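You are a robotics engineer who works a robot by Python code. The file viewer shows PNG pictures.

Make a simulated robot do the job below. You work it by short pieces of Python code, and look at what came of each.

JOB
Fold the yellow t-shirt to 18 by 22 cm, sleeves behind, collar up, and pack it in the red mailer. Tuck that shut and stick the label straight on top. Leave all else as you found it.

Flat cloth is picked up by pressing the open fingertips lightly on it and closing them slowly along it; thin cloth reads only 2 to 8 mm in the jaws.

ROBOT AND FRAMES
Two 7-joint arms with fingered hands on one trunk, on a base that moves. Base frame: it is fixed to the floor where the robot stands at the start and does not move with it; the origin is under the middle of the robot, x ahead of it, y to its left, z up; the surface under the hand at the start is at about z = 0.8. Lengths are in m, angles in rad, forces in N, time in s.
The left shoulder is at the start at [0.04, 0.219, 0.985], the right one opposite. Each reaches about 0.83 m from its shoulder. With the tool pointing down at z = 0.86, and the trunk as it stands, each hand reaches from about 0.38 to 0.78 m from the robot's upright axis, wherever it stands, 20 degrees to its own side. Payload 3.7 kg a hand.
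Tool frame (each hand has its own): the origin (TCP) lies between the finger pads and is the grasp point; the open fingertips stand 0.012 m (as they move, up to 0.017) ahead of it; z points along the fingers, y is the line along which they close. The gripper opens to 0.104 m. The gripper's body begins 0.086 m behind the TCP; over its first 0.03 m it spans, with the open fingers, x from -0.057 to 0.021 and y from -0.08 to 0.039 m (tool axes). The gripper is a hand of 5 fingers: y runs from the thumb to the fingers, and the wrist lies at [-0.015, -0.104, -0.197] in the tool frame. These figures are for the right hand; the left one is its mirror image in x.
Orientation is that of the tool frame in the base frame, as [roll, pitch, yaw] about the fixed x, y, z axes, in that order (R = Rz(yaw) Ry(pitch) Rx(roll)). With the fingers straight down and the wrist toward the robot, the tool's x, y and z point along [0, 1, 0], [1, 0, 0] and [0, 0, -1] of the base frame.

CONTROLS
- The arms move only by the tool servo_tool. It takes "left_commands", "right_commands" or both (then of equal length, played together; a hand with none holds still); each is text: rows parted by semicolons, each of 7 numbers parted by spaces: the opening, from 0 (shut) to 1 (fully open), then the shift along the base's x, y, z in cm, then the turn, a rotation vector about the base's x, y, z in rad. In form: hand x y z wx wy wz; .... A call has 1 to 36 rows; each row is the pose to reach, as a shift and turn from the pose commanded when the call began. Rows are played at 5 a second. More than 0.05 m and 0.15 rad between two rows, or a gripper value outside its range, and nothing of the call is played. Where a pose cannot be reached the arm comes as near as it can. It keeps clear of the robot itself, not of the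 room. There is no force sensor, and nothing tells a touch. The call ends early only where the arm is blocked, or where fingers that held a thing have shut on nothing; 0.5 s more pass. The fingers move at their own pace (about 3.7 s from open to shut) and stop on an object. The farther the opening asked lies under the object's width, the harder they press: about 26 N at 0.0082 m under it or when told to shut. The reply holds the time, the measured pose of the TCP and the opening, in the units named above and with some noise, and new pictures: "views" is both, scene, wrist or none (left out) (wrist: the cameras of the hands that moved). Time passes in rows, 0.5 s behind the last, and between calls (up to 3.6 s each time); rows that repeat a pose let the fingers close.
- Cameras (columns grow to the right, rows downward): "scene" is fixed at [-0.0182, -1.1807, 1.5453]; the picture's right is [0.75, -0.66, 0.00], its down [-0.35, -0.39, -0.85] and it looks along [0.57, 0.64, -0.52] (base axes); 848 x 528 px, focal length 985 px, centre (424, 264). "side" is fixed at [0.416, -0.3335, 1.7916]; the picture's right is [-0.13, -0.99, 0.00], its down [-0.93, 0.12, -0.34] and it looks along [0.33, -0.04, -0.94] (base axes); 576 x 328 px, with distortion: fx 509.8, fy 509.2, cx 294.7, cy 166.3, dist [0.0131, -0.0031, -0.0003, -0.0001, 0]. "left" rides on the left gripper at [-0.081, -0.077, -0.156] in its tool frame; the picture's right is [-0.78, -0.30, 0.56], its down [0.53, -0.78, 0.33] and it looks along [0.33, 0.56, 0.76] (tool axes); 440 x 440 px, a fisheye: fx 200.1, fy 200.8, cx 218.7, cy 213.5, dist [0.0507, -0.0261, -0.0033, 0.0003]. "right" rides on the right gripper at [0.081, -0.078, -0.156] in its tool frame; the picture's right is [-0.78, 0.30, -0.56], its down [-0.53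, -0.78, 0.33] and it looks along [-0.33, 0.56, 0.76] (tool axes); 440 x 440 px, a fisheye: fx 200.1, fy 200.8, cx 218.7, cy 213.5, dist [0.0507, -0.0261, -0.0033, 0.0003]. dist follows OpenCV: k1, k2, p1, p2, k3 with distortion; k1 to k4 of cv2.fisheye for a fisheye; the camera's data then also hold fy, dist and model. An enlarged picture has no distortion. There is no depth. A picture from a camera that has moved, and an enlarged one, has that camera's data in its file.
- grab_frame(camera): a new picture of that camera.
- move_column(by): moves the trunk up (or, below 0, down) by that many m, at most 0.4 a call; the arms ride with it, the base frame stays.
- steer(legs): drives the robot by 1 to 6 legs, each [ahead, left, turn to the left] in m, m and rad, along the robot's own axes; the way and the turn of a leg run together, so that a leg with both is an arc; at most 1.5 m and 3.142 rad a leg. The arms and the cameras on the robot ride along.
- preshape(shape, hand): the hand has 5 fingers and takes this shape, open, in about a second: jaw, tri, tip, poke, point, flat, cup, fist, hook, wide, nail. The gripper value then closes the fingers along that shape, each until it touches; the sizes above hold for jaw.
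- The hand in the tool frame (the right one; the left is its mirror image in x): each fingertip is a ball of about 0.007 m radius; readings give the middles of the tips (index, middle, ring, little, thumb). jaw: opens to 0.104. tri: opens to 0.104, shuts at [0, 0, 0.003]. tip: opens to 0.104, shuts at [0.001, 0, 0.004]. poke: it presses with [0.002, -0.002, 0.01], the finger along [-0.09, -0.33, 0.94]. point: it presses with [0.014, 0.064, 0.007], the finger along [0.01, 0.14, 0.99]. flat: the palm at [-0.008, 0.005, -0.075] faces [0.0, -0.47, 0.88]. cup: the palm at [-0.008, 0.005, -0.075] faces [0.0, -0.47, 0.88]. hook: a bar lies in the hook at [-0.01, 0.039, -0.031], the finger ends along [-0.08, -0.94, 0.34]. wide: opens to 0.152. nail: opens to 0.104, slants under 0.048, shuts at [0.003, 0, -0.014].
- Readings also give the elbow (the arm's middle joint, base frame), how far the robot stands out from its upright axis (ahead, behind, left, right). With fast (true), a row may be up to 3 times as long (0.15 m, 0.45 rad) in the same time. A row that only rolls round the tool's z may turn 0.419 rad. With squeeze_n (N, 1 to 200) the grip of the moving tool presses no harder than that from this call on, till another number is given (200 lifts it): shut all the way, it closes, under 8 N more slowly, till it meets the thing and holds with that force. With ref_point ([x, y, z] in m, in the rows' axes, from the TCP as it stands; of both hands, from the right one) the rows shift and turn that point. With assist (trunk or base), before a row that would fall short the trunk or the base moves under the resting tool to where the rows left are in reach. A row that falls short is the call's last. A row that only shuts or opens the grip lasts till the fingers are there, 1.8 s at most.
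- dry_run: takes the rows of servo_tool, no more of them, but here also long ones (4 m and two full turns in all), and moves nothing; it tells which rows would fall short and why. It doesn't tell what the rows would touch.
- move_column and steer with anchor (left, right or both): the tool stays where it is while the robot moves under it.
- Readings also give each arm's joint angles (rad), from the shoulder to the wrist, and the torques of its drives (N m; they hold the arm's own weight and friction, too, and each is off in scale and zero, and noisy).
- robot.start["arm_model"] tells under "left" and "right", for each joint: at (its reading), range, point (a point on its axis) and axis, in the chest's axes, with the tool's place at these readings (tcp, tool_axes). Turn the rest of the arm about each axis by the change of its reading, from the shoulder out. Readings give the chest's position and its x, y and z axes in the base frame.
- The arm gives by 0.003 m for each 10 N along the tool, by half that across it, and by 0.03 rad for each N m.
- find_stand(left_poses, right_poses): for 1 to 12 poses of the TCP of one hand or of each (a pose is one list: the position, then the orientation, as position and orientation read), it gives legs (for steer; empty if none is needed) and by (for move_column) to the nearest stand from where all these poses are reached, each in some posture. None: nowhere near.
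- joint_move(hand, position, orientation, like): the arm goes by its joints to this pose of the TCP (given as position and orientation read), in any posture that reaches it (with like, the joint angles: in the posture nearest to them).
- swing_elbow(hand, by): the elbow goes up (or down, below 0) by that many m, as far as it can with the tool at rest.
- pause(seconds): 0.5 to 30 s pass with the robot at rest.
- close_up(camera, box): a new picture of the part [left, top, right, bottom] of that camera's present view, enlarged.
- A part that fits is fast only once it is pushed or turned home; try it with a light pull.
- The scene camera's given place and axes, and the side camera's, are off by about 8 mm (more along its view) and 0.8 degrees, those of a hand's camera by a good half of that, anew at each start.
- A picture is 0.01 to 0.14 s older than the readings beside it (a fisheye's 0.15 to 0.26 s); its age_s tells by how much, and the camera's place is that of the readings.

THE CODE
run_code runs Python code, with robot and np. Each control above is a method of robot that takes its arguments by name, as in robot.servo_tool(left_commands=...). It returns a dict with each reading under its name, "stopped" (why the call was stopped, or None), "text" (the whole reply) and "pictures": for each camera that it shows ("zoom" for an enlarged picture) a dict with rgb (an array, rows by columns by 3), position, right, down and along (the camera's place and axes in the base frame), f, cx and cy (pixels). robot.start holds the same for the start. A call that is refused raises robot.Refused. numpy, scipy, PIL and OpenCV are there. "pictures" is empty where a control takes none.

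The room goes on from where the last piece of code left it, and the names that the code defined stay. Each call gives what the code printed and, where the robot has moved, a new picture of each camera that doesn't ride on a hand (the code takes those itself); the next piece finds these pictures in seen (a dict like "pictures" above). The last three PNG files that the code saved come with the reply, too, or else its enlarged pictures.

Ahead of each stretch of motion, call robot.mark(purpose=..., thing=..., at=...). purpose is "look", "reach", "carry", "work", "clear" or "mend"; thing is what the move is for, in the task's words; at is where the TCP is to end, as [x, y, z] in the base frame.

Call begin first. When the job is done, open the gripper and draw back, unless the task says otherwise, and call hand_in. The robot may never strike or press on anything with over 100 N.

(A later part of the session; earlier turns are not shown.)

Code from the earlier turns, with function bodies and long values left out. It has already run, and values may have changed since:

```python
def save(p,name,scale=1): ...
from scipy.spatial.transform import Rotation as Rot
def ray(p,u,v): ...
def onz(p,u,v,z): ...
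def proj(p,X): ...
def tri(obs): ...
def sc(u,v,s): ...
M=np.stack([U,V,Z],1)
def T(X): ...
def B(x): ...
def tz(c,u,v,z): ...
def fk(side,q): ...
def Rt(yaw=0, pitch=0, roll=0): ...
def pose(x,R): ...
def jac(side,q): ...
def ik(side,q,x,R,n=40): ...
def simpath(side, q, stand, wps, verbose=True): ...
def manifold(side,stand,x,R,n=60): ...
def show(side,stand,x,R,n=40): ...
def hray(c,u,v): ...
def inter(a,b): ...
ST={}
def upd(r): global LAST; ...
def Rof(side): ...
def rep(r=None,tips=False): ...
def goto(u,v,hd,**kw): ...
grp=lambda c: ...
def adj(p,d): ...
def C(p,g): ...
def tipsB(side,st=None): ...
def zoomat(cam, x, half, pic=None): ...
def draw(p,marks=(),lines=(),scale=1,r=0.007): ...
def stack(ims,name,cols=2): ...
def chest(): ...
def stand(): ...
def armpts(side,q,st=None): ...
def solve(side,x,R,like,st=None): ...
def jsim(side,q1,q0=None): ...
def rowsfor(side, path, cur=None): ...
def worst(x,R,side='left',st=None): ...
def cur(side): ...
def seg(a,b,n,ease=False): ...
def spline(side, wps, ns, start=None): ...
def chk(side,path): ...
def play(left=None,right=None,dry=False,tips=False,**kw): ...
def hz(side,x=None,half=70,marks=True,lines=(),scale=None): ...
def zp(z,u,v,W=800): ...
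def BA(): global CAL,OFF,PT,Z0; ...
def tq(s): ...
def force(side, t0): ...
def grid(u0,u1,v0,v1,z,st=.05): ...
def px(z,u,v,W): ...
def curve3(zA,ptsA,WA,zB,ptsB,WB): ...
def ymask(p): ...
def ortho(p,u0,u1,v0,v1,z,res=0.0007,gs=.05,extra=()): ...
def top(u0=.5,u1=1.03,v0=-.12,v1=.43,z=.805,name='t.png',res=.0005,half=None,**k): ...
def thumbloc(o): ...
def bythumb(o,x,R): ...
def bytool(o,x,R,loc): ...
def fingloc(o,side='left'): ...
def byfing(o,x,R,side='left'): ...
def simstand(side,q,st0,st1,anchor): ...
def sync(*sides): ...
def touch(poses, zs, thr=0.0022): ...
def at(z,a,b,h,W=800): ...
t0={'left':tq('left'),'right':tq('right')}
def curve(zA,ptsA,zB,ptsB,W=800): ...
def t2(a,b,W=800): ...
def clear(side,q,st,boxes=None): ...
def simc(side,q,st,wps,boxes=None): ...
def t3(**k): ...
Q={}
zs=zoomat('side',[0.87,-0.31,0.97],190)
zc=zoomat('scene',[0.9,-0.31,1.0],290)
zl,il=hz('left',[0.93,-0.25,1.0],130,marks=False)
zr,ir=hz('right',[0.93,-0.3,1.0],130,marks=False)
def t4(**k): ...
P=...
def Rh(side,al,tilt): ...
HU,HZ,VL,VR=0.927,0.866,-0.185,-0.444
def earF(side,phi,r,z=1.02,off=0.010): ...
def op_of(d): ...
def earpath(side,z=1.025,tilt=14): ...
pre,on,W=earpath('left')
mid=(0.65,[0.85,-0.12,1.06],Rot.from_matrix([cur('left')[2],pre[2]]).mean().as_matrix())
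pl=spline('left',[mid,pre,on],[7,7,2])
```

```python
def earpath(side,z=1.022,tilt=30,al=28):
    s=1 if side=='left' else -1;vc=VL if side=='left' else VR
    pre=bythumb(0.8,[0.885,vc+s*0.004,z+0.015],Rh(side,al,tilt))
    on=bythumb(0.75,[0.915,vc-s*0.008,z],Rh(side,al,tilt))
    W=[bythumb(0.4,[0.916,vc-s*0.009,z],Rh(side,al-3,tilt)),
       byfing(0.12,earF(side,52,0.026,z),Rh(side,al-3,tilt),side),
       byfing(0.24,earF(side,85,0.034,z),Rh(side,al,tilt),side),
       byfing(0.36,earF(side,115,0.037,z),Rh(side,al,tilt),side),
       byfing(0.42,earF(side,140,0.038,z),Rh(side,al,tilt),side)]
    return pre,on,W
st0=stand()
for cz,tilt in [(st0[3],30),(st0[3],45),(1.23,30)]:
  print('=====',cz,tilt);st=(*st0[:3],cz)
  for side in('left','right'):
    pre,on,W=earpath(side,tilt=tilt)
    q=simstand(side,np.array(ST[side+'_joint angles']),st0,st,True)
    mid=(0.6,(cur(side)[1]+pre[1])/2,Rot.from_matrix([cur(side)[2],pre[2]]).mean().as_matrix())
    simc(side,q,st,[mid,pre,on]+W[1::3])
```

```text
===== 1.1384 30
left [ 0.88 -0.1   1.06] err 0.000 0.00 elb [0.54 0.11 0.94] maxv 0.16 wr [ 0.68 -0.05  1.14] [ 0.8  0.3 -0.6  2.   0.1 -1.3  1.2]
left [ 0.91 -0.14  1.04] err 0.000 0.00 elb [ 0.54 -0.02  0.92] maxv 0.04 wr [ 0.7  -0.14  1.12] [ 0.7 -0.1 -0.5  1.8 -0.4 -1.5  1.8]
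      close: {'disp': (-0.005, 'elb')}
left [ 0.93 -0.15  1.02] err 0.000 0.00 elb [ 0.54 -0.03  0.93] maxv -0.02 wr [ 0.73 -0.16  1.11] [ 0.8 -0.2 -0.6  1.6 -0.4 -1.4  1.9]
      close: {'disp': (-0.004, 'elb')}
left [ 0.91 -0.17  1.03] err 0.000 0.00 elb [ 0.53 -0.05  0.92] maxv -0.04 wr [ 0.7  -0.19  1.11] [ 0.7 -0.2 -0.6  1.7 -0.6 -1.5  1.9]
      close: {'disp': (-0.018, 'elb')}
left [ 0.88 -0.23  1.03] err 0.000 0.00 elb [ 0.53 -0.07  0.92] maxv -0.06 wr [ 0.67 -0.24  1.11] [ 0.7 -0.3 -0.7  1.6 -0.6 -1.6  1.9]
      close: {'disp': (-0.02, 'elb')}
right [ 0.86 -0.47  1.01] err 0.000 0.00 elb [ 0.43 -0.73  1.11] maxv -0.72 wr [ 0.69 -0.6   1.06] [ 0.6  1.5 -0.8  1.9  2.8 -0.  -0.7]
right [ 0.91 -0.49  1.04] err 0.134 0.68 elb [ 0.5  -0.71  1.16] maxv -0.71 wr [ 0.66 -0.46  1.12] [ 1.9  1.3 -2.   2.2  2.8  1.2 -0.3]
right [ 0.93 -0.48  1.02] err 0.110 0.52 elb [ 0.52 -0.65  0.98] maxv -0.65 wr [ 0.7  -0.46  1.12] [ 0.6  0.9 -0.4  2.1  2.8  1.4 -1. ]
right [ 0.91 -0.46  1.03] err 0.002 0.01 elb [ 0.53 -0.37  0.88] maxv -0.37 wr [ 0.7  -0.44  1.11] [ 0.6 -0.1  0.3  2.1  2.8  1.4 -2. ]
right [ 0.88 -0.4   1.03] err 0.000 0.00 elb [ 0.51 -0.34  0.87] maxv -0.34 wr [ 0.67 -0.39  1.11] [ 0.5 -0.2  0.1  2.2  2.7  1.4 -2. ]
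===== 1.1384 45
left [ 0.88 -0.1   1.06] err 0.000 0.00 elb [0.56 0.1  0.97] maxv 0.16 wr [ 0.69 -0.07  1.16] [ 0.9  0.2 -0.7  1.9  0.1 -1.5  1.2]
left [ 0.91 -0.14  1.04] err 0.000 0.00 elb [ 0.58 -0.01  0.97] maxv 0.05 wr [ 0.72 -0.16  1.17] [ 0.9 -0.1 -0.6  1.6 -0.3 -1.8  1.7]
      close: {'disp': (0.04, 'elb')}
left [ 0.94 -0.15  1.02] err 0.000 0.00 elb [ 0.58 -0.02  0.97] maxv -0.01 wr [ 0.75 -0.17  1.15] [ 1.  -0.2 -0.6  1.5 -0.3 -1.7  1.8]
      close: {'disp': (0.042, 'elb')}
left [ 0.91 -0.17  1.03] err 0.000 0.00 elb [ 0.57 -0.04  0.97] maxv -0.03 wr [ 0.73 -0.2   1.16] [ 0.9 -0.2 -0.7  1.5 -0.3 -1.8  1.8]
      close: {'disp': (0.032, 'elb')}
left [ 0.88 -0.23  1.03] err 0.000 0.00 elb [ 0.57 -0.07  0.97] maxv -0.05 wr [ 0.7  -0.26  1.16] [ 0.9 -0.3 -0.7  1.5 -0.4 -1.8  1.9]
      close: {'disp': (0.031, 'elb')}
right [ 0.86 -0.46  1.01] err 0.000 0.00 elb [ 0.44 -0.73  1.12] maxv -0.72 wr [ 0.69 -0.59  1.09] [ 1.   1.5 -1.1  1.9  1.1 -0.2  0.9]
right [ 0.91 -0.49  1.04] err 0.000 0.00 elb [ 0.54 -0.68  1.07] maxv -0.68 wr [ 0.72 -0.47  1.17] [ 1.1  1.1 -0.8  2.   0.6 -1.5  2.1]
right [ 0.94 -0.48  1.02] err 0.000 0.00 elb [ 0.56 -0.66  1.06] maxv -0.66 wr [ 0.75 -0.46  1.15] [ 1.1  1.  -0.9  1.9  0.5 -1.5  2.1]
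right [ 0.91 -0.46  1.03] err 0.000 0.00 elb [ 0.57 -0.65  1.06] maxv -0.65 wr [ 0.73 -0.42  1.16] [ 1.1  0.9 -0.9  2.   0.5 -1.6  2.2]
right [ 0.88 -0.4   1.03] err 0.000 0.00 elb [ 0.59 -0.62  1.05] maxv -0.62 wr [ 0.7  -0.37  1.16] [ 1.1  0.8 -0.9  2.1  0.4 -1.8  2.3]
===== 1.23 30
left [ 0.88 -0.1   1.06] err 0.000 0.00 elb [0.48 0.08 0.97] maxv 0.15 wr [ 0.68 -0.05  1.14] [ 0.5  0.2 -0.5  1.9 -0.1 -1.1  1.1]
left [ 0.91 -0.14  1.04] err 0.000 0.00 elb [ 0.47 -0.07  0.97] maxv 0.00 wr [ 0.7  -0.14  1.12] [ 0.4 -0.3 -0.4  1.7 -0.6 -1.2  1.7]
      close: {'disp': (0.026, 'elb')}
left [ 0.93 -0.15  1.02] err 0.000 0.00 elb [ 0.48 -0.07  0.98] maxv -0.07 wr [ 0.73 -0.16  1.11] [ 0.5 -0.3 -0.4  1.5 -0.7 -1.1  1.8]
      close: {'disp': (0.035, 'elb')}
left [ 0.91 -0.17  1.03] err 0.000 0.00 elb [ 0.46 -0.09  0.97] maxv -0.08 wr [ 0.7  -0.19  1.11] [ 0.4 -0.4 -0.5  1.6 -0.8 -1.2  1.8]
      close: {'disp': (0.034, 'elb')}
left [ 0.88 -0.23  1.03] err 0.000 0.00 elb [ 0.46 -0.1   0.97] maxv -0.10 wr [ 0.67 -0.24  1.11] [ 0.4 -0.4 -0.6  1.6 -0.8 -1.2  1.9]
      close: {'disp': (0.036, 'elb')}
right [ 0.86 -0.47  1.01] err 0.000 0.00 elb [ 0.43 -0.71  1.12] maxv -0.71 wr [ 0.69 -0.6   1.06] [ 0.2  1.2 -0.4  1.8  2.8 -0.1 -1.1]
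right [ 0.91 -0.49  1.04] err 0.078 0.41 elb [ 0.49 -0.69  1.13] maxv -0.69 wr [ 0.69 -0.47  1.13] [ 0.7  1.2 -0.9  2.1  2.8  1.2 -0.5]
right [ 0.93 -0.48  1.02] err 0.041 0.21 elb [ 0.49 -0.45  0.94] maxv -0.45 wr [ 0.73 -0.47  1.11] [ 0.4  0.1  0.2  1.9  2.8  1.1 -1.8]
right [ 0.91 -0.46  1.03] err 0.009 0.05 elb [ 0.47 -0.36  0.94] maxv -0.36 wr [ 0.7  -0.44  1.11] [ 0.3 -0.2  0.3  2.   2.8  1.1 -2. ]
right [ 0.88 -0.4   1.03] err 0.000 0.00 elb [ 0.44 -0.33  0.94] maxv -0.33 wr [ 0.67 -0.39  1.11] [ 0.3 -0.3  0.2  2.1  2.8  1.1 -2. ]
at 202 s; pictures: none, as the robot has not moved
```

```python
def earP(side,phi,r,z):  # point in the ear's plane
    return earF(side,phi,r,z,0.0)
def earpath(side,z=1.018,tilt=32):
    s=1 if side=='left' else -1
    pre=(0.45,earP(side,0,0.095,z+0.03)+[-0.012,0,0],Rh(side,76,tilt))
    on=(0.4,earP(side,0,0.026,z),Rh(side,80,tilt))
    sh=(0.08,earP(side,0,0.026,z),Rh(side,82,tilt))
    W=[(0.08,earP(side,p,0.026,z),Rh(side,a,tilt+dt)) for p,a,dt in((25,58,2),(50,33,5),(65,24,6))]
    W+=[byfing(0.2,earF(side,92,0.033,z),Rh(side,24,tilt+6),side),byfing(0.34,earF(side,118,0.037,z),Rh(side,26,tilt+6),side),byfing(0.42,earF(side,140,0.038,z),Rh(side,26,tilt+6),side)]
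    return pre,on,sh,W
for cz,tilt in [(st0[3],38),(1.22,32)]:
  print('=====',cz,tilt);st=(*st0[:3],cz)
  for side in('left','right'):
    pre,on,sh,W=earpath(side,tilt=tilt)
    q=simstand(side,np.array(ST[side+'_joint angles']),st0,st,True)
    mid=(0.6,(cur(side)[1]+pre[1])/2+([0,0,0] if side=='left' else [-0.02,-0.03,0.01]),Rot.from_matrix([cur(side)[2],pre[2]]).mean().as_matrix())
    simc(side,q,st,[mid,pre,on]+W)
```

```text
===== 1.1384 38
left [ 0.89 -0.08  1.07] err 0.000 0.00 elb [0.55 0.17 1.  ] maxv 0.19 wr [0.73 0.03 1.18] [ 1.   0.5 -0.6  1.7  0.8 -1.2  0.8]
left [ 0.92 -0.09  1.05] err 0.000 0.00 elb [0.56 0.14 0.98] maxv 0.15 wr [0.77 0.04 1.16] [ 1.   0.3 -0.5  1.5  0.9 -1.2  1. ]
left [ 0.93 -0.16  1.02] err 0.000 0.00 elb [0.57 0.1  0.98] maxv 0.12 wr [ 0.8  -0.02  1.13] [ 1.   0.2 -0.6  1.4  0.8 -1.1  1. ]
left [ 0.92 -0.16  1.02] err 0.000 0.00 elb [0.56 0.07 0.96] maxv 0.09 wr [ 0.74 -0.08  1.13] [ 0.9  0.1 -0.6  1.7  0.3 -1.3  1.5]
left [ 0.91 -0.17  1.02] err 0.000 0.00 elb [0.58 0.01 0.97] maxv 0.05 wr [ 0.72 -0.17  1.14] [ 1.  -0.  -0.8  1.6 -0.1 -1.7  1.9]
left [ 0.9  -0.17  1.02] err 0.000 0.00 elb [ 0.58 -0.01  0.98] maxv 0.00 wr [ 0.72 -0.21  1.14] [ 1.  -0.1 -0.8  1.5 -0.2 -1.8  2. ]
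      close: {'disp': (0.046, 'elb')}
left [ 0.89 -0.19  1.02] err 0.000 0.00 elb [ 0.58 -0.02  0.98] maxv -0.02 wr [ 0.7  -0.23  1.15] [ 1.  -0.2 -0.8  1.6 -0.3 -1.9  2. ]
      close: {'disp': (0.042, 'elb')}
left [ 0.88 -0.22  1.02] err 0.000 0.00 elb [ 0.58 -0.04  0.98] maxv -0.03 wr [ 0.7  -0.24  1.15] [ 1.  -0.2 -0.8  1.6 -0.3 -1.9  2. ]
      close: {'disp': (0.039, 'elb')}
left [ 0.88 -0.23  1.02] err 0.000 0.00 elb [ 0.58 -0.05  0.98] maxv -0.04 wr [ 0.7  -0.26  1.15] [ 1.  -0.2 -0.9  1.5 -0.3 -1.8  2. ]
      close: {'disp': (0.043, 'elb')}
right [ 0.84 -0.52  1.02] err 0.000 0.00 elb [ 0.46 -0.72  1.1 ] maxv -0.70 wr [ 0.75 -0.7   1.12] [ 0.9  1.4 -0.8  1.5  2.5 -0.9 -0.6]
right [ 0.92 -0.54  1.05] err 0.000 0.00 elb [ 0.49 -0.71  1.11] maxv -0.71 wr [ 0.77 -0.67  1.16] [ 1.2  1.3 -1.   1.4  1.9 -0.8  0.6]
right [ 0.93 -0.47  1.02] err 0.000 0.00 elb [ 0.52 -0.7   1.1 ] maxv -0.70 wr [ 0.8  -0.61  1.13] [ 1.2  1.2 -1.   1.5  1.8 -0.7  0.7]
right [ 0.92 -0.47  1.02] err 0.000 0.00 elb [ 0.5  -0.71  1.11] maxv -0.71 wr [ 0.74 -0.55  1.13] [ 1.2  1.3 -1.1  1.8  1.  -0.7  1.7]
right [ 0.91 -0.46  1.02] err 0.000 0.00 elb [ 0.54 -0.68  1.09] maxv -0.68 wr [ 0.72 -0.46  1.14] [ 1.2  1.1 -1.1  2.   0.6 -1.3  2.3]
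right [ 0.9  -0.45  1.02] err 0.000 0.00 elb [ 0.56 -0.66  1.09] maxv -0.66 wr [ 0.72 -0.42  1.14] [ 1.3  1.  -1.2  2.   0.5 -1.6  2.4]
right [ 0.89 -0.44  1.02] err 0.000 0.00 elb [ 0.57 -0.66  1.09] maxv -0.66 wr [ 0.7  -0.4   1.15] [ 1.3  1.  -1.2  2.1  0.5 -1.7  2.4]
right [ 0.88 -0.41  1.02] err 0.000 0.00 elb [ 0.58 -0.65  1.09] maxv -0.65 wr [ 0.7  -0.39  1.15] [ 1.3  0.9 -1.2  2.1  0.5 -1.7  2.4]
right [ 0.88 -0.4   1.02] err 0.000 0.00 elb [ 0.59 -0.63  1.09] maxv -0.63 wr [ 0.7  -0.37  1.15] [ 1.3  0.9 -1.2  2.1  0.5 -1.7  2.4]
===== 1.22 32
left [ 0.89 -0.08  1.07] err 0.000 0.00 elb [0.51 0.17 1.03] maxv 0.19 wr [0.73 0.04 1.17] [ 0.8  0.5 -0.6  1.7  0.7 -1.   0.7]
left [ 0.92 -0.09  1.05] err 0.000 0.00 elb [0.52 0.14 1.02] maxv 0.16 wr [0.77 0.05 1.14] [ 0.8  0.4 -0.5  1.5  0.9 -1.   1. ]
left [ 0.93 -0.16  1.02] err 0.000 0.00 elb [0.54 0.1  1.01] maxv 0.13 wr [ 0.79 -0.    1.11] [ 0.8  0.2 -0.6  1.4  0.9 -0.9  0.9]
left [ 0.92 -0.16  1.02] err 0.000 0.00 elb [0.51 0.06 0.98] maxv 0.08 wr [ 0.74 -0.07  1.12] [ 0.6  0.1 -0.5  1.6  0.2 -1.   1.5]
left [ 0.91 -0.17  1.02] err 0.000 0.00 elb [ 0.51 -0.02  0.97] maxv 0.02 wr [ 0.71 -0.17  1.12] [ 0.6 -0.1 -0.6  1.6 -0.4 -1.4  1.8]
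      close: {'disp': (0.039, 'elb')}
left [ 0.9  -0.17  1.02] err 0.000 0.00 elb [ 0.51 -0.05  0.98] maxv -0.03 wr [ 0.71 -0.2   1.13] [ 0.6 -0.2 -0.6  1.5 -0.6 -1.5  1.9]
      close: {'disp': (0.039, 'elb')}
left [ 0.89 -0.19  1.02] err 0.000 0.00 elb [ 0.5  -0.06  0.98] maxv -0.05 wr [ 0.69 -0.22  1.13] [ 0.6 -0.3 -0.7  1.6 -0.6 -1.5  1.9]
      close: {'disp': (0.037, 'elb')}
left [ 0.88 -0.22  1.02] err 0.000 0.00 elb [ 0.5  -0.07  0.98] maxv -0.06 wr [ 0.68 -0.24  1.13] [ 0.6 -0.3 -0.7  1.6 -0.6 -1.5  1.9]
      close: {'disp': (0.037, 'elb')}
left [ 0.88 -0.23  1.02] err 0.000 0.00 elb [ 0.5  -0.08  0.99] maxv -0.07 wr [ 0.69 -0.26  1.13] [ 0.6 -0.3 -0.7  1.5 -0.7 -1.5  2. ]
      close: {'disp': (0.044, 'elb')}
right [ 0.84 -0.52  1.02] err 0.000 0.00 elb [ 0.46 -0.71  1.15] maxv -0.69 wr [ 0.75 -0.7   1.11] [ 0.7  1.3 -0.8  1.4  2.6 -0.9 -0.9]
right [ 0.92 -0.54  1.05] err 0.000 0.00 elb [ 0.48 -0.71  1.17] maxv -0.71 wr [ 0.77 -0.68  1.14] [ 1.   1.3 -1.1  1.4  2.3 -0.5  0.2]
right [ 0.93 -0.47  1.02] err 0.000 0.00 elb [ 0.51 -0.69  1.15] maxv -0.69 wr [ 0.79 -0.62  1.11] [ 1.   1.2 -1.1  1.4  2.2 -0.5  0.3]
right [ 0.92 -0.47  1.02] err 0.000 0.00 elb [ 0.49 -0.71  1.17] maxv -0.70 wr [ 0.74 -0.56  1.12] [ 1.   1.3 -1.2  1.8  0.6 -0.4  2.1]
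right [ 0.91 -0.46  1.02] err 0.000 0.00 elb [ 0.52 -0.68  1.14] maxv -0.68 wr [ 0.71 -0.46  1.12] [ 0.9  1.1 -1.1  2.   0.2 -1.1  2.5]
right [ 0.9  -0.45  1.02] err 0.000 0.00 elb [ 0.54 -0.66  1.12] maxv -0.66 wr [ 0.71 -0.43  1.13] [ 1.   1.  -1.1  2.   0.2 -1.4  2.6]
right [ 0.89 -0.44  1.02] err 0.000 0.00 elb [ 0.54 -0.66  1.12] maxv -0.66 wr [ 0.69 -0.41  1.13] [ 1.   1.  -1.1  2.1  0.2 -1.5  2.6]
right [ 0.88 -0.41  1.02] err 0.000 0.00 elb [ 0.55 -0.65  1.12] maxv -0.65 wr [ 0.68 -0.39  1.13] [ 1.   1.  -1.1  2.1  0.2 -1.5  2.6]
right [ 0.88 -0.4   1.02] err 0.000 0.00 elb [ 0.56 -0.64  1.11] maxv -0.64 wr [ 0.69 -0.37  1.13] [ 1.   0.9 -1.2  2.1  0.2 -1.6  2.6]
at 202 s; pictures: none, as the robot has not moved
```

```python
def handpts(side,w):
    o,x,R=w;m=1 if side=='right' else -1;P=[]
    for fx,dz in((0.006,0),(-0.011,0),(-0.028,-0.004),(-0.043,-0.02)):
        y=0.007+0.052*o
        P+=[((m*fx,y,0.004+dz),.008),((m*fx,0.022+0.042*o,-0.008+dz),.009),((m*fx,0.036+0.028*o,-0.028+dz*.5),.01),((m*fx,0.032,-0.066),.013)]
    y=-0.008-0.052*o
    P+=[((0,y,0.003),.008),((0,-0.018-0.042*o,-0.016),.01),((0,-0.032-0.022*o,-0.045),.012),((0,-0.04-0.01*o,-0.07),.018)]
    P+=[((-m*0.017,0.0,-0.095),.03),((-m*0.017,-0.04,-0.125),.035)]
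    return [(np.array(x)+T(R@np.array(p)),r) for p,r in P]
def hclear(side,path,lo,hi):
    return [round(min(np.linalg.norm(np.maximum(np.maximum(np.array(lo)-p,p-np.array(hi)),0))-r for p,r in handpts(side,w)),3) for w in path]
def earpath(side,z=1.018,tilt=38):
    pre=(0.42,earP(side,0,0.092,z+0.028)+[-0.008,0,0],Rh(side,76,tilt))
    on=(0.3,earP(side,0,0.025,z),Rh(side,80,tilt))
    sh=(0.08,earP(side,0,0.025,z),Rh(side,82,tilt))
    W=[(0.08,earP(side,p,0.025,z),Rh(side,a,tilt+dt)) for p,a,dt in((25,58,1),(48,36,2),(60,30,2))]
    W+=[byfing(0.2,earF(side,88,0.031,z),Rh(side,31,tilt+2),side),byfing(0.33,earF(side,113,0.036,z),Rh(side,33,tilt+2),side),byfing(0.42,earF(side,135,0.037,z),Rh(side,34,tilt+2),side)]
    return pre,on,sh,W
PP={}
for side in('left','right'):
    pre,on,sh,W=earpath(side)
    mid=(0.4,(cur(side)[1]+pre[1])/2+([0,0.005,0] if side=='left' else [-0.025,-0.035,0.012]),Rot.from_matrix([cur(side)[2],pre[2]]).mean().as_matrix())
    PP[side]=spline(side,[mid,pre,on],[6,6,4])
    print(side,hclear(side,PP[side],[0.925,-0.498,0.866],[0.93,-0.13,1.08]),chk(side,PP[side]))
    q=np.array(ST[side+'_joint angles']);q=simc(side,q,stand(),[mid,pre,on]+W[2::3])
play(PP['left'],PP['right'],dry=True)
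```

```text
left [np.float64(0.058), np.float64(0.053), np.float64(0.049), np.float64(0.046), np.float64(0.043), np.float64(0.041), np.float64(0.04), np.float64(0.039), np.float64(0.038), np.float64(0.037), np.float64(0.036), np.float64(0.034), np.float64(0.026), np.float64(0.016), np.float64(0.011), np.float64(0.008)] (np.float64(0.023), 0.091)
left [ 0.89 -0.08  1.07] err 0.000 0.00 elb [0.55 0.17 1.  ] maxv 0.19 wr [0.73 0.03 1.18] [ 1.   0.5 -0.6  1.7  0.8 -1.2  0.8]
left [ 0.92 -0.09  1.05] err 0.000 0.00 elb [0.56 0.13 0.98] maxv 0.15 wr [0.78 0.04 1.16] [ 1.   0.3 -0.5  1.5  0.9 -1.2  1. ]
left [ 0.93 -0.16  1.02] err 0.000 0.00 elb [0.57 0.1  0.98] maxv 0.12 wr [ 0.8  -0.02  1.13] [ 1.   0.2 -0.6  1.4  0.8 -1.1  1. ]
left [ 0.91 -0.17  1.02] err 0.000 0.00 elb [0.57 0.   0.96] maxv 0.06 wr [ 0.71 -0.18  1.13] [ 0.9 -0.1 -0.8  1.6 -0.2 -1.7  1.9]
      close: {'disp': (0.04, 'elb')}
left [ 0.88 -0.23  1.02] err 0.000 0.00 elb [ 0.57 -0.02  0.96] maxv -0.00 wr [ 0.69 -0.22  1.14] [ 0.9 -0.2 -0.8  1.6 -0.2 -1.7  1.9]
      close: {'disp': (0.026, 'elb')}
right [np.float64(0.048), np.float64(0.041), np.float64(0.034), np.float64(0.035), np.float64(0.04), np.float64(0.041), np.float64(0.037), np.float64(0.027), np.float64(0.021), np.float64(0.022), np.float64(0.028), np.float64(0.035), np.float64(0.03), np.float64(0.019), np.float64(0.012), np.float64(0.008)] (np.float64(0.026), 0.134)
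right [ 0.84 -0.52  1.03] err 0.000 0.00 elb [ 0.46 -0.72  1.1 ] maxv -0.70 wr [ 0.75 -0.7   1.12] [ 0.9  1.4 -0.8  1.5  2.5 -0.9 -0.6]
right [ 0.92 -0.54  1.05] err 0.000 0.00 elb [ 0.49 -0.71  1.11] maxv -0.71 wr [ 0.78 -0.67  1.16] [ 1.2  1.3 -1.   1.4  1.9 -0.8  0.6]
right [ 0.93 -0.47  1.02] err 0.000 0.00 elb [ 0.52 -0.7   1.1 ] maxv -0.70 wr [ 0.8  -0.61  1.13] [ 1.2  1.2 -1.   1.5  1.8 -0.7  0.7]
right [ 0.91 -0.46  1.02] err 0.000 0.00 elb [ 0.54 -0.68  1.09] maxv -0.68 wr [ 0.71 -0.45  1.13] [ 1.2  1.1 -1.1  2.   0.5 -1.4  2.4]
right [ 0.88 -0.4   1.02] err 0.000 0.00 elb [ 0.56 -0.66  1.08] maxv -0.66 wr [ 0.69 -0.4   1.14] [ 1.2  1.  -1.1  2.1  0.5 -1.5  2.4]
16 rows {'left': (np.float64(0.023), 0.091), 'right': (np.float64(0.026), 0.134)} ['every row is in reach', 'left fingertips at the last pose, as now bent (base frame): [[0.866, -0.423, 1.02], [0.868, -0.412, 1.007], [0.869, -0.399, 0.996], [0.873, -0.38, 0.991], [0.82, -0.412, 1.015]]'] worst elbow v 0.256
at 202 s; pictures: scene, side
```

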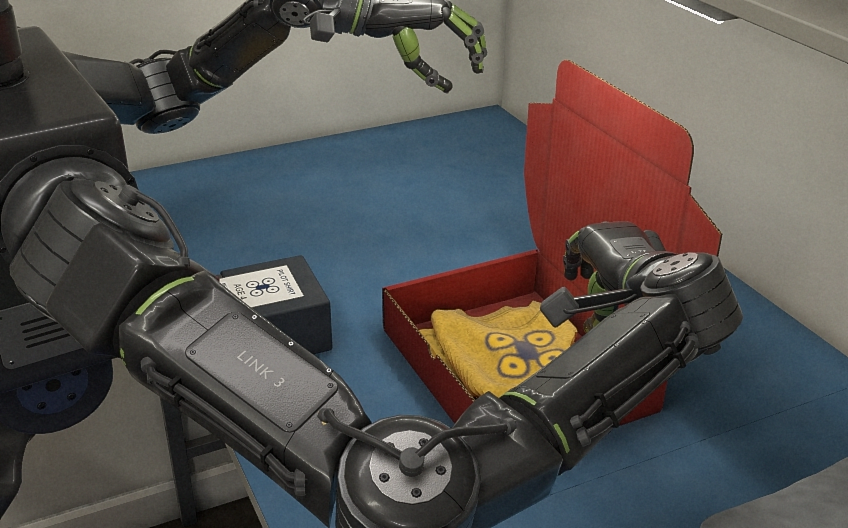

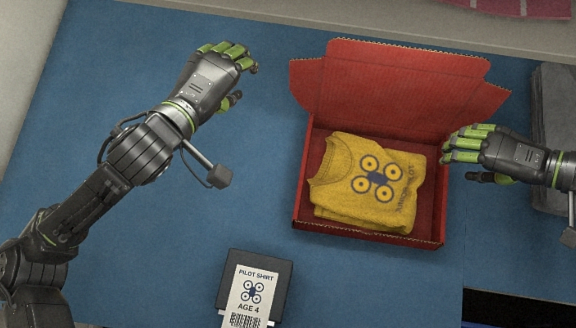

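```python
robot.mark(purpose='reach',thing='red mailer (side flaps of the lid)',at=[float(a) for a in B(PP['right'][-1][1])])
play(PP['left'],PP['right'],tips=True)
zl,il=hz('left',earP('left',0,0.025,1.02),60);zr,ir=hz('right',earP('right',0,0.025,1.02),60)
stack([il,ir],'a.png')
zs=zoomat('side',[0.92,-0.31,1.02],190);draw(zs,list(tipsB('left'))+list(tipsB('right')),scale=1400/zs['rgb'].shape[1]).save('b.png')
```

```text
t 206.2 base [ 0.2944 -0.2112] hd 6.3 chest z 1.1383 out [0.7, 0.36, 0.34, 0.57]
  left [ 0.9266 -0.1598  1.018 ] op 0.0308 elb [0.567 0.096 0.976] q [ 0.97  0.21 -0.54  1.44  0.81 -1.12  1.02]
     tips [[-0.0057, 0.0219, 0.0031], [0.0107, 0.0224, 0.0035], [0.0285, 0.0232, 0.0], [0.0424, 0.0246, -0.0119], [-0.0005, -0.0236, 0.0037]] tq [16.05, 2.15, 6.52, 5.93, 0.09, 1.01, -0.25]
  right [ 0.9272 -0.4704  1.018 ] op 0.0297 elb [ 0.512 -0.694  1.098] q [ 1.2   1.18 -1.09  1.47  1.81 -0.69  0.68]
     tips [[0.0055, 0.0223, 0.0036], [-0.0106, 0.0231, 0.0042], [-0.028, 0.023, -0.0006], [-0.043, 0.0257, -0.012], [0.0001, -0.0227, 0.0028]] tq [14.6, 4.96, 5.23, 0.26, 0.13, 1.33, -0.07]
   left err mm [-0.4  0.2  0. ] rot [-0.    -0.002  0.001]
   right err mm [ 0.2 -1.4  0. ] rot [-0.001  0.001 -0.001]
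at 206 s; pictures: scene, side, a.png, b.png
```

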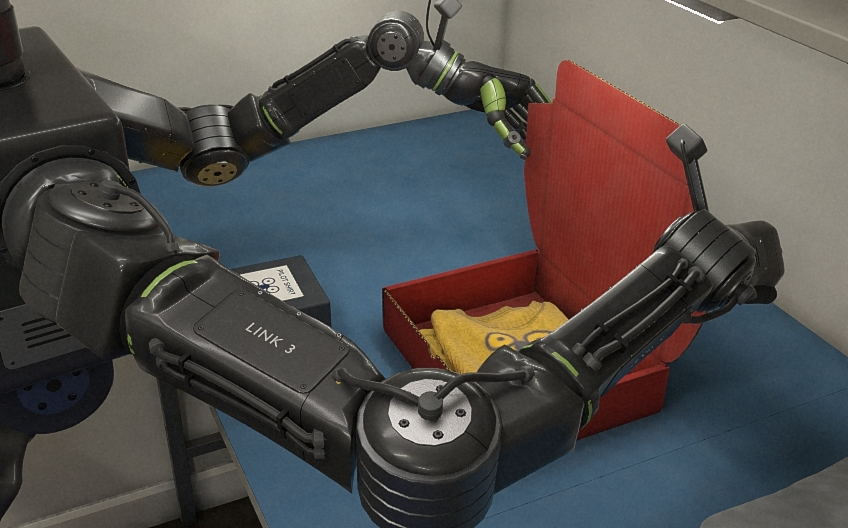

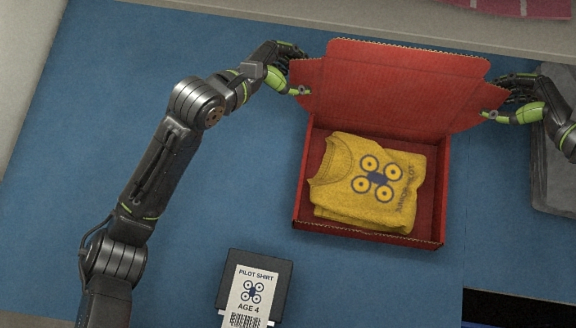

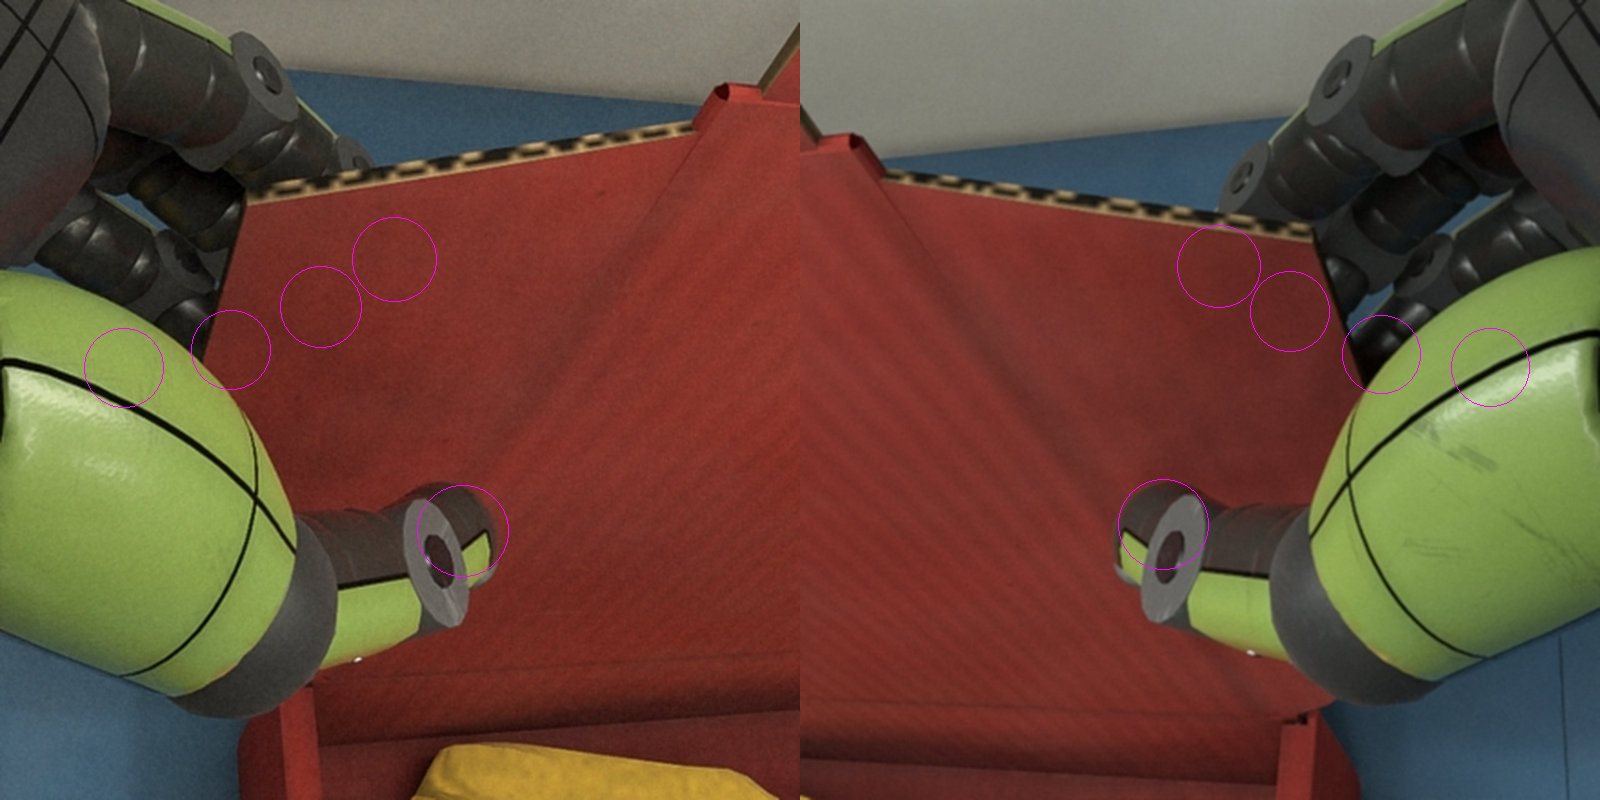

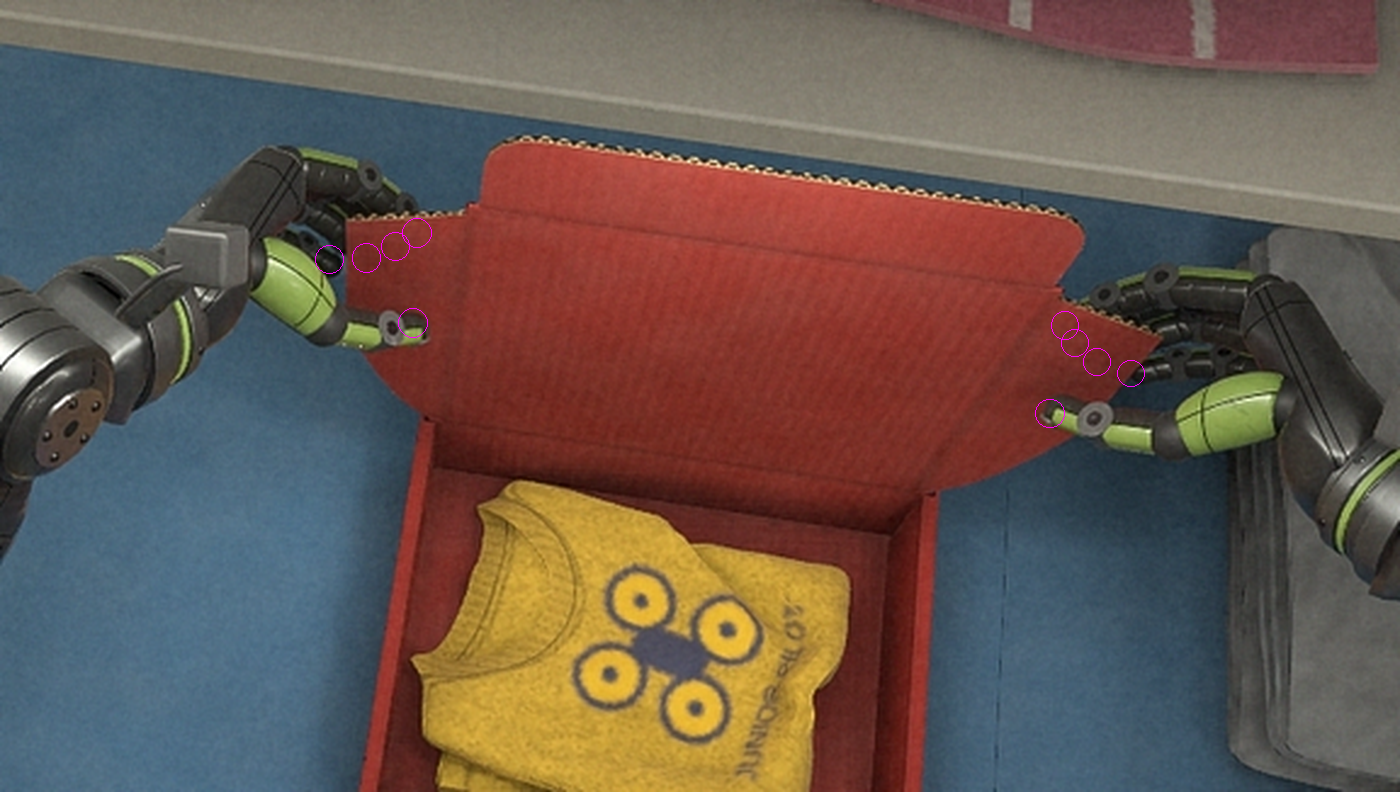

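```python
for n,z_,pts in(('L',zl,[((248,197),1.059),((693,127),1.079),((722,88),1.086),((300,682),0.866)]),('R',zr,[((513,233),1.058),((85,175),1.078),((55,137),1.086),((503,722),0.866)])):
    for p,h in pts: print(n,at(z_,*p,h))
```

```text
L [ 0.9303 -0.1294  1.059 ]
L [ 0.9295 -0.1822  1.079 ]
L [ 0.9297 -0.1828  1.086 ]
L [ 0.9283 -0.1759  0.866 ]
R [ 0.9259 -0.4946  1.058 ]
R [ 0.9243 -0.443   1.078 ]
R [ 0.9237 -0.4433  1.086 ]
R [ 0.9222 -0.4506  0.866 ]
at 206 s; pictures: none, as the robot has not moved
```

```python
OFF={'left':np.array([0.002,0.002,0]),'right':np.array([-0.002,0.001,0])}
def off(side,W): return [(w[0],np.array(w[1])+OFF[side],w[2]) for w in W]
PP={}
for side in('left','right'):
    pre,on,sh,W=earpath(side);PP[side]=spline(side,off(side,[sh]+W),[4,3,3,2,2,2,2]);print(chk(side,PP[side]))
robot.mark(purpose='work',thing='red mailer (fold the side flaps in)',at=[float(a) for a in B(PP['right'][-1][1])])
play(PP['left'][:12],PP['right'][:12],tips=True)
zl,il=hz('left',earP('left',60,0.025,1.02),60);zr,ir=hz('right',earP('right',60,0.025,1.02),60)
stack([il,ir],'a.png')
zs=zoomat('side',[0.92,-0.31,1.02],190);draw(zs,list(tipsB('left'))+list(tipsB('right')),scale=1400/zs['rgb'].shape[1]).save('b.png')
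```

```text
(np.float64(0.014), 0.14)
(np.float64(0.014), 0.14)
t 209.1 base [ 0.2944 -0.2112] hd 6.3 chest z 1.137 out [0.64, 0.36, 0.28, 0.57]
  left [ 0.907  -0.1673  1.0188] op 0.0106 elb [0.579 0.031 0.974] q [ 0.99  0.01 -0.85  1.63 -0.11 -1.69  2.03]
     tips [[-0.0059, 0.0114, 0.0033], [0.0118, 0.0117, 0.0035], [0.028, 0.0182, 0.0023], [0.0436, 0.0093, -0.0121], [0.0012, -0.0099, 0.0015]] tq [15.75, -3.22, 4.95, 5.26, -0.26, 1.46, -0.06]
  right [ 0.9031 -0.4599  1.0184] op 0.0092 elb [ 0.534 -0.679  1.092] q [ 1.23  1.1  -1.16  2.03  0.49 -1.38  2.37]
     tips [[0.0062, 0.0109, 0.0041], [-0.011, 0.0121, 0.0043], [-0.027, 0.0149, 0.001], [-0.0431, 0.0157, -0.0119], [-0.0013, -0.0151, 0.0024]] tq [14.87, -1.04, 4.78, 1.42, -0.49, 1.84, 0.1]
   left err mm [-0.3  3.2  0.8] rot [-0.    -0.011  0.003]
   right err mm [-0.3 -4.4  0.4] rot [-0.007 -0.002 -0.   ]
at 211 s; pictures: scene, side, a.png, b.png
```

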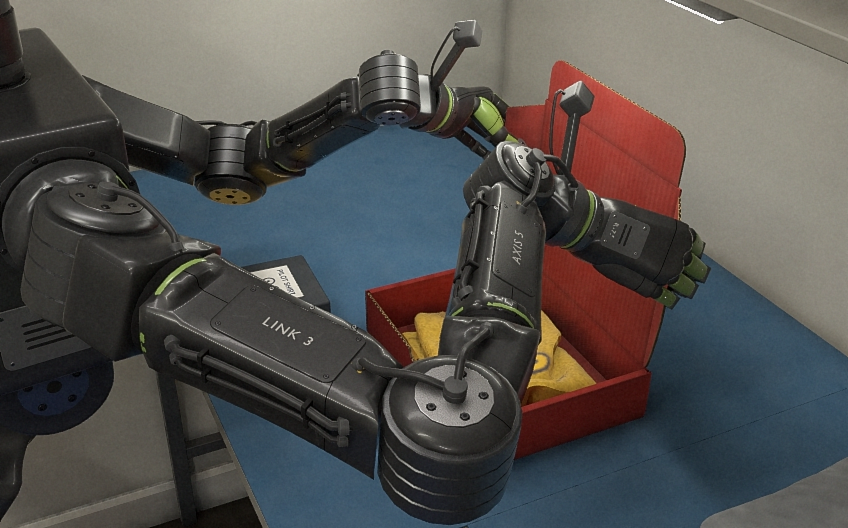

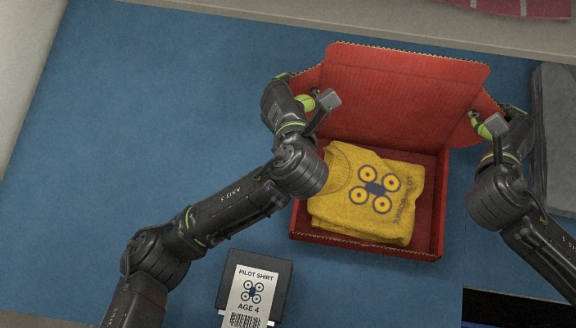

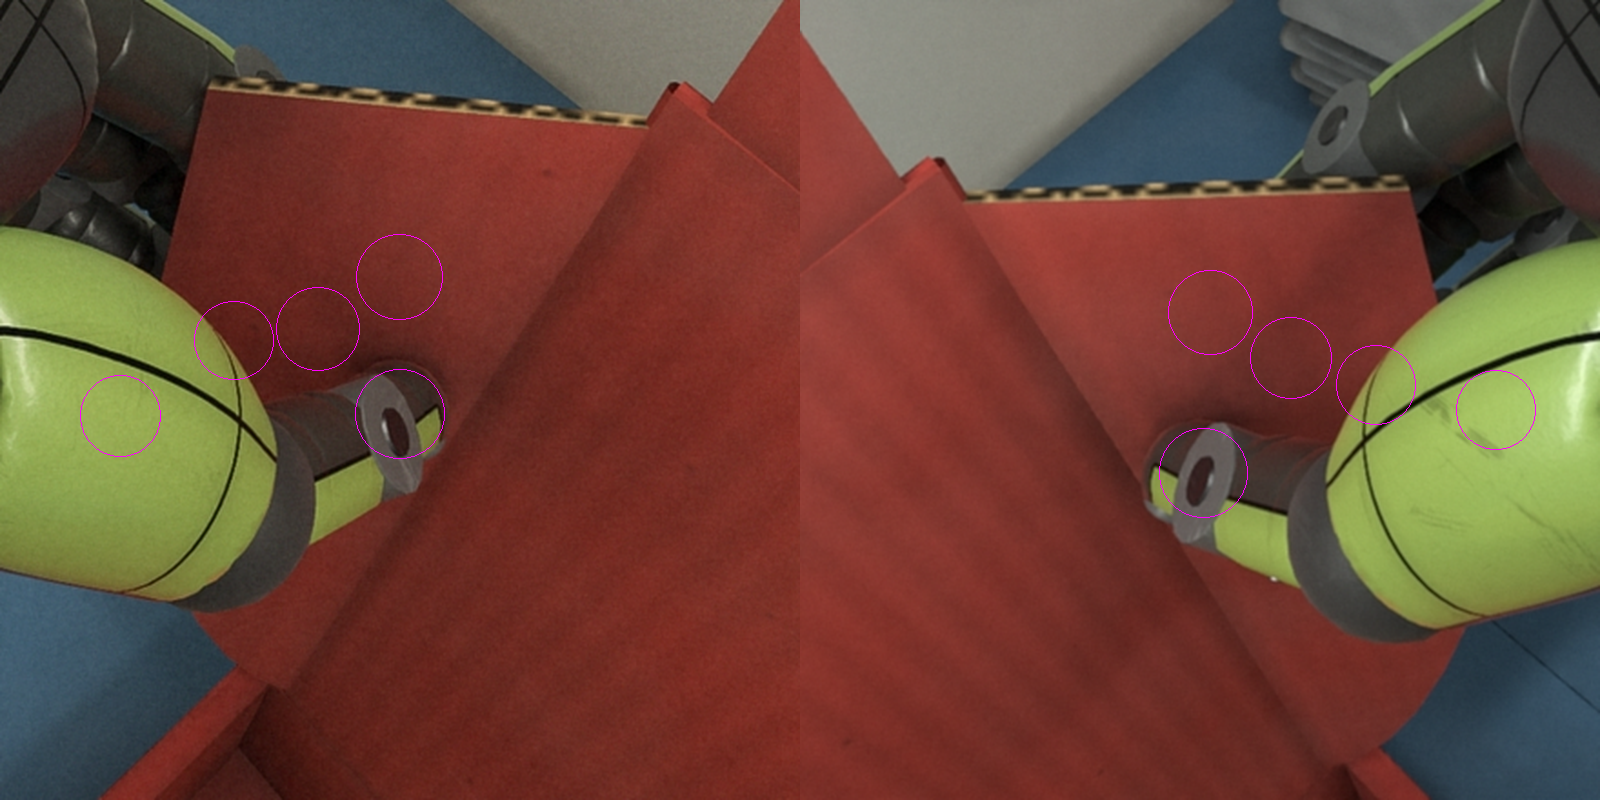

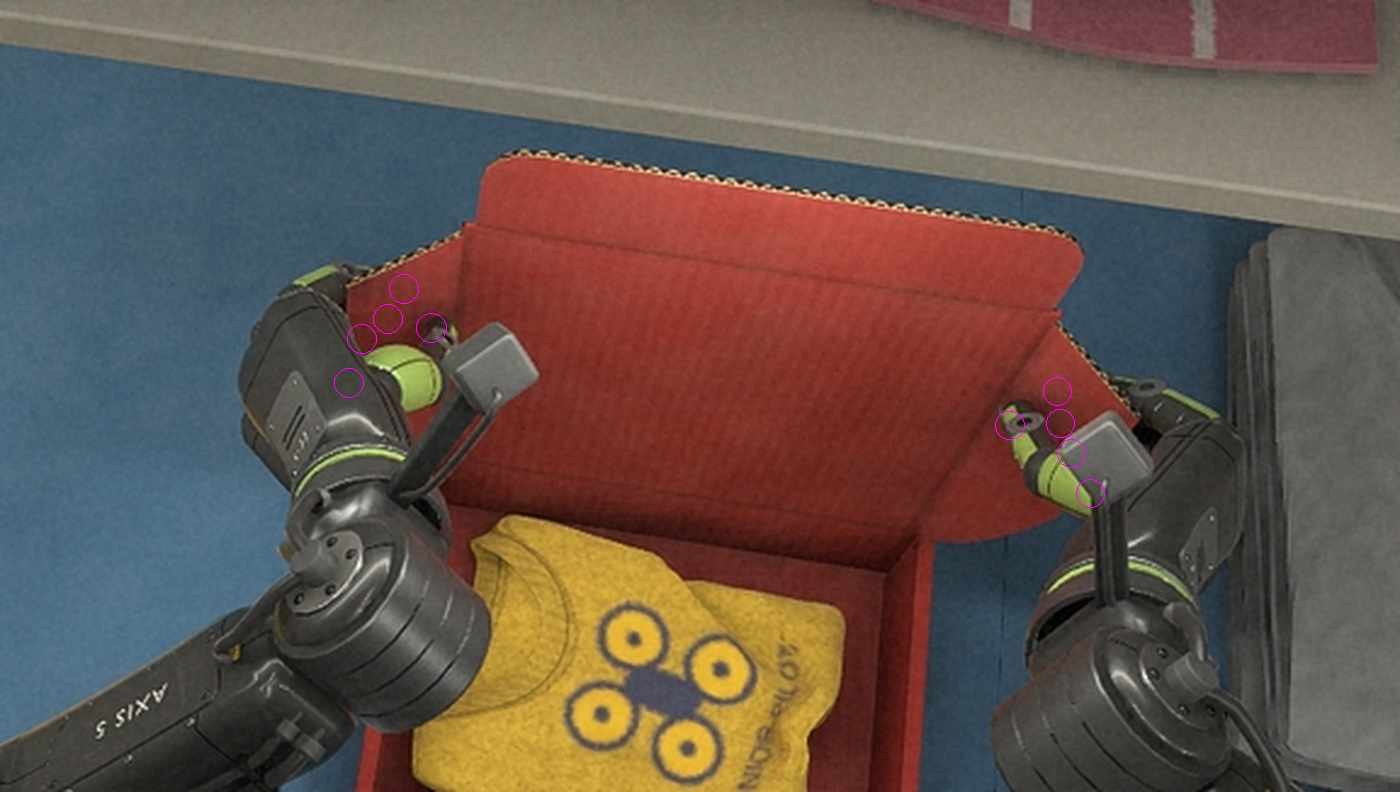

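```python
for n,z_,pts in(('L',zl,[((210,82),1.059),((648,123),1.079),((680,86),1.086),((262,680),0.866)]),('R',zr,[((608,182),1.058),((165,195),1.078),((135,158),1.086),((560,755),0.866)])):
    for p,h in pts: print(n,at(z_,*p,h))
for p,h in [((347,287),1.059),((466,225),1.086),((1060,312),1.086),((1140,422),1.058),((928,541),0.866)]: print('S',at(zs,*p,h,1400))
print(force('left',t0['left']),force('right',t0['right']))
zc=zoomat('scene',[0.8,-0.31,0.84],190);draw(zc,lines=[[(0.704,-0.173,0.866),(0.704,-0.173,0.802),(0.706,-0.454,0.802),(0.928,-0.454,0.802),(0.928,-0.454,0.866)]],scale=1400/zc['rgb'].shape[1]).save('b.png')
zt_=top(0.64,0.98,-0.5,-0.1,0.866)
```

```text
L [ 0.8952 -0.1331  1.059 ]
L [ 0.9203 -0.181   1.079 ]
L [ 0.9211 -0.1817  1.086 ]
L [ 0.9068 -0.176   0.866 ]
R [ 0.8821 -0.4854  1.058 ]
R [ 0.9114 -0.4408  1.078 ]
R [ 0.9108 -0.44    1.086 ]
R [ 0.8965 -0.4476  0.866 ]
S [ 0.8941 -0.1374  1.059 ]
S [ 0.9178 -0.1861  1.086 ]
S [ 0.917  -0.4436  1.086 ]
S [ 0.8853 -0.4895  1.058 ]
S [ 0.8993 -0.452   0.866 ]
[-2.7  6.  -3.5] [-28.3 -17.8   1.2]
at 211 s; pictures: b.png, t.png
```

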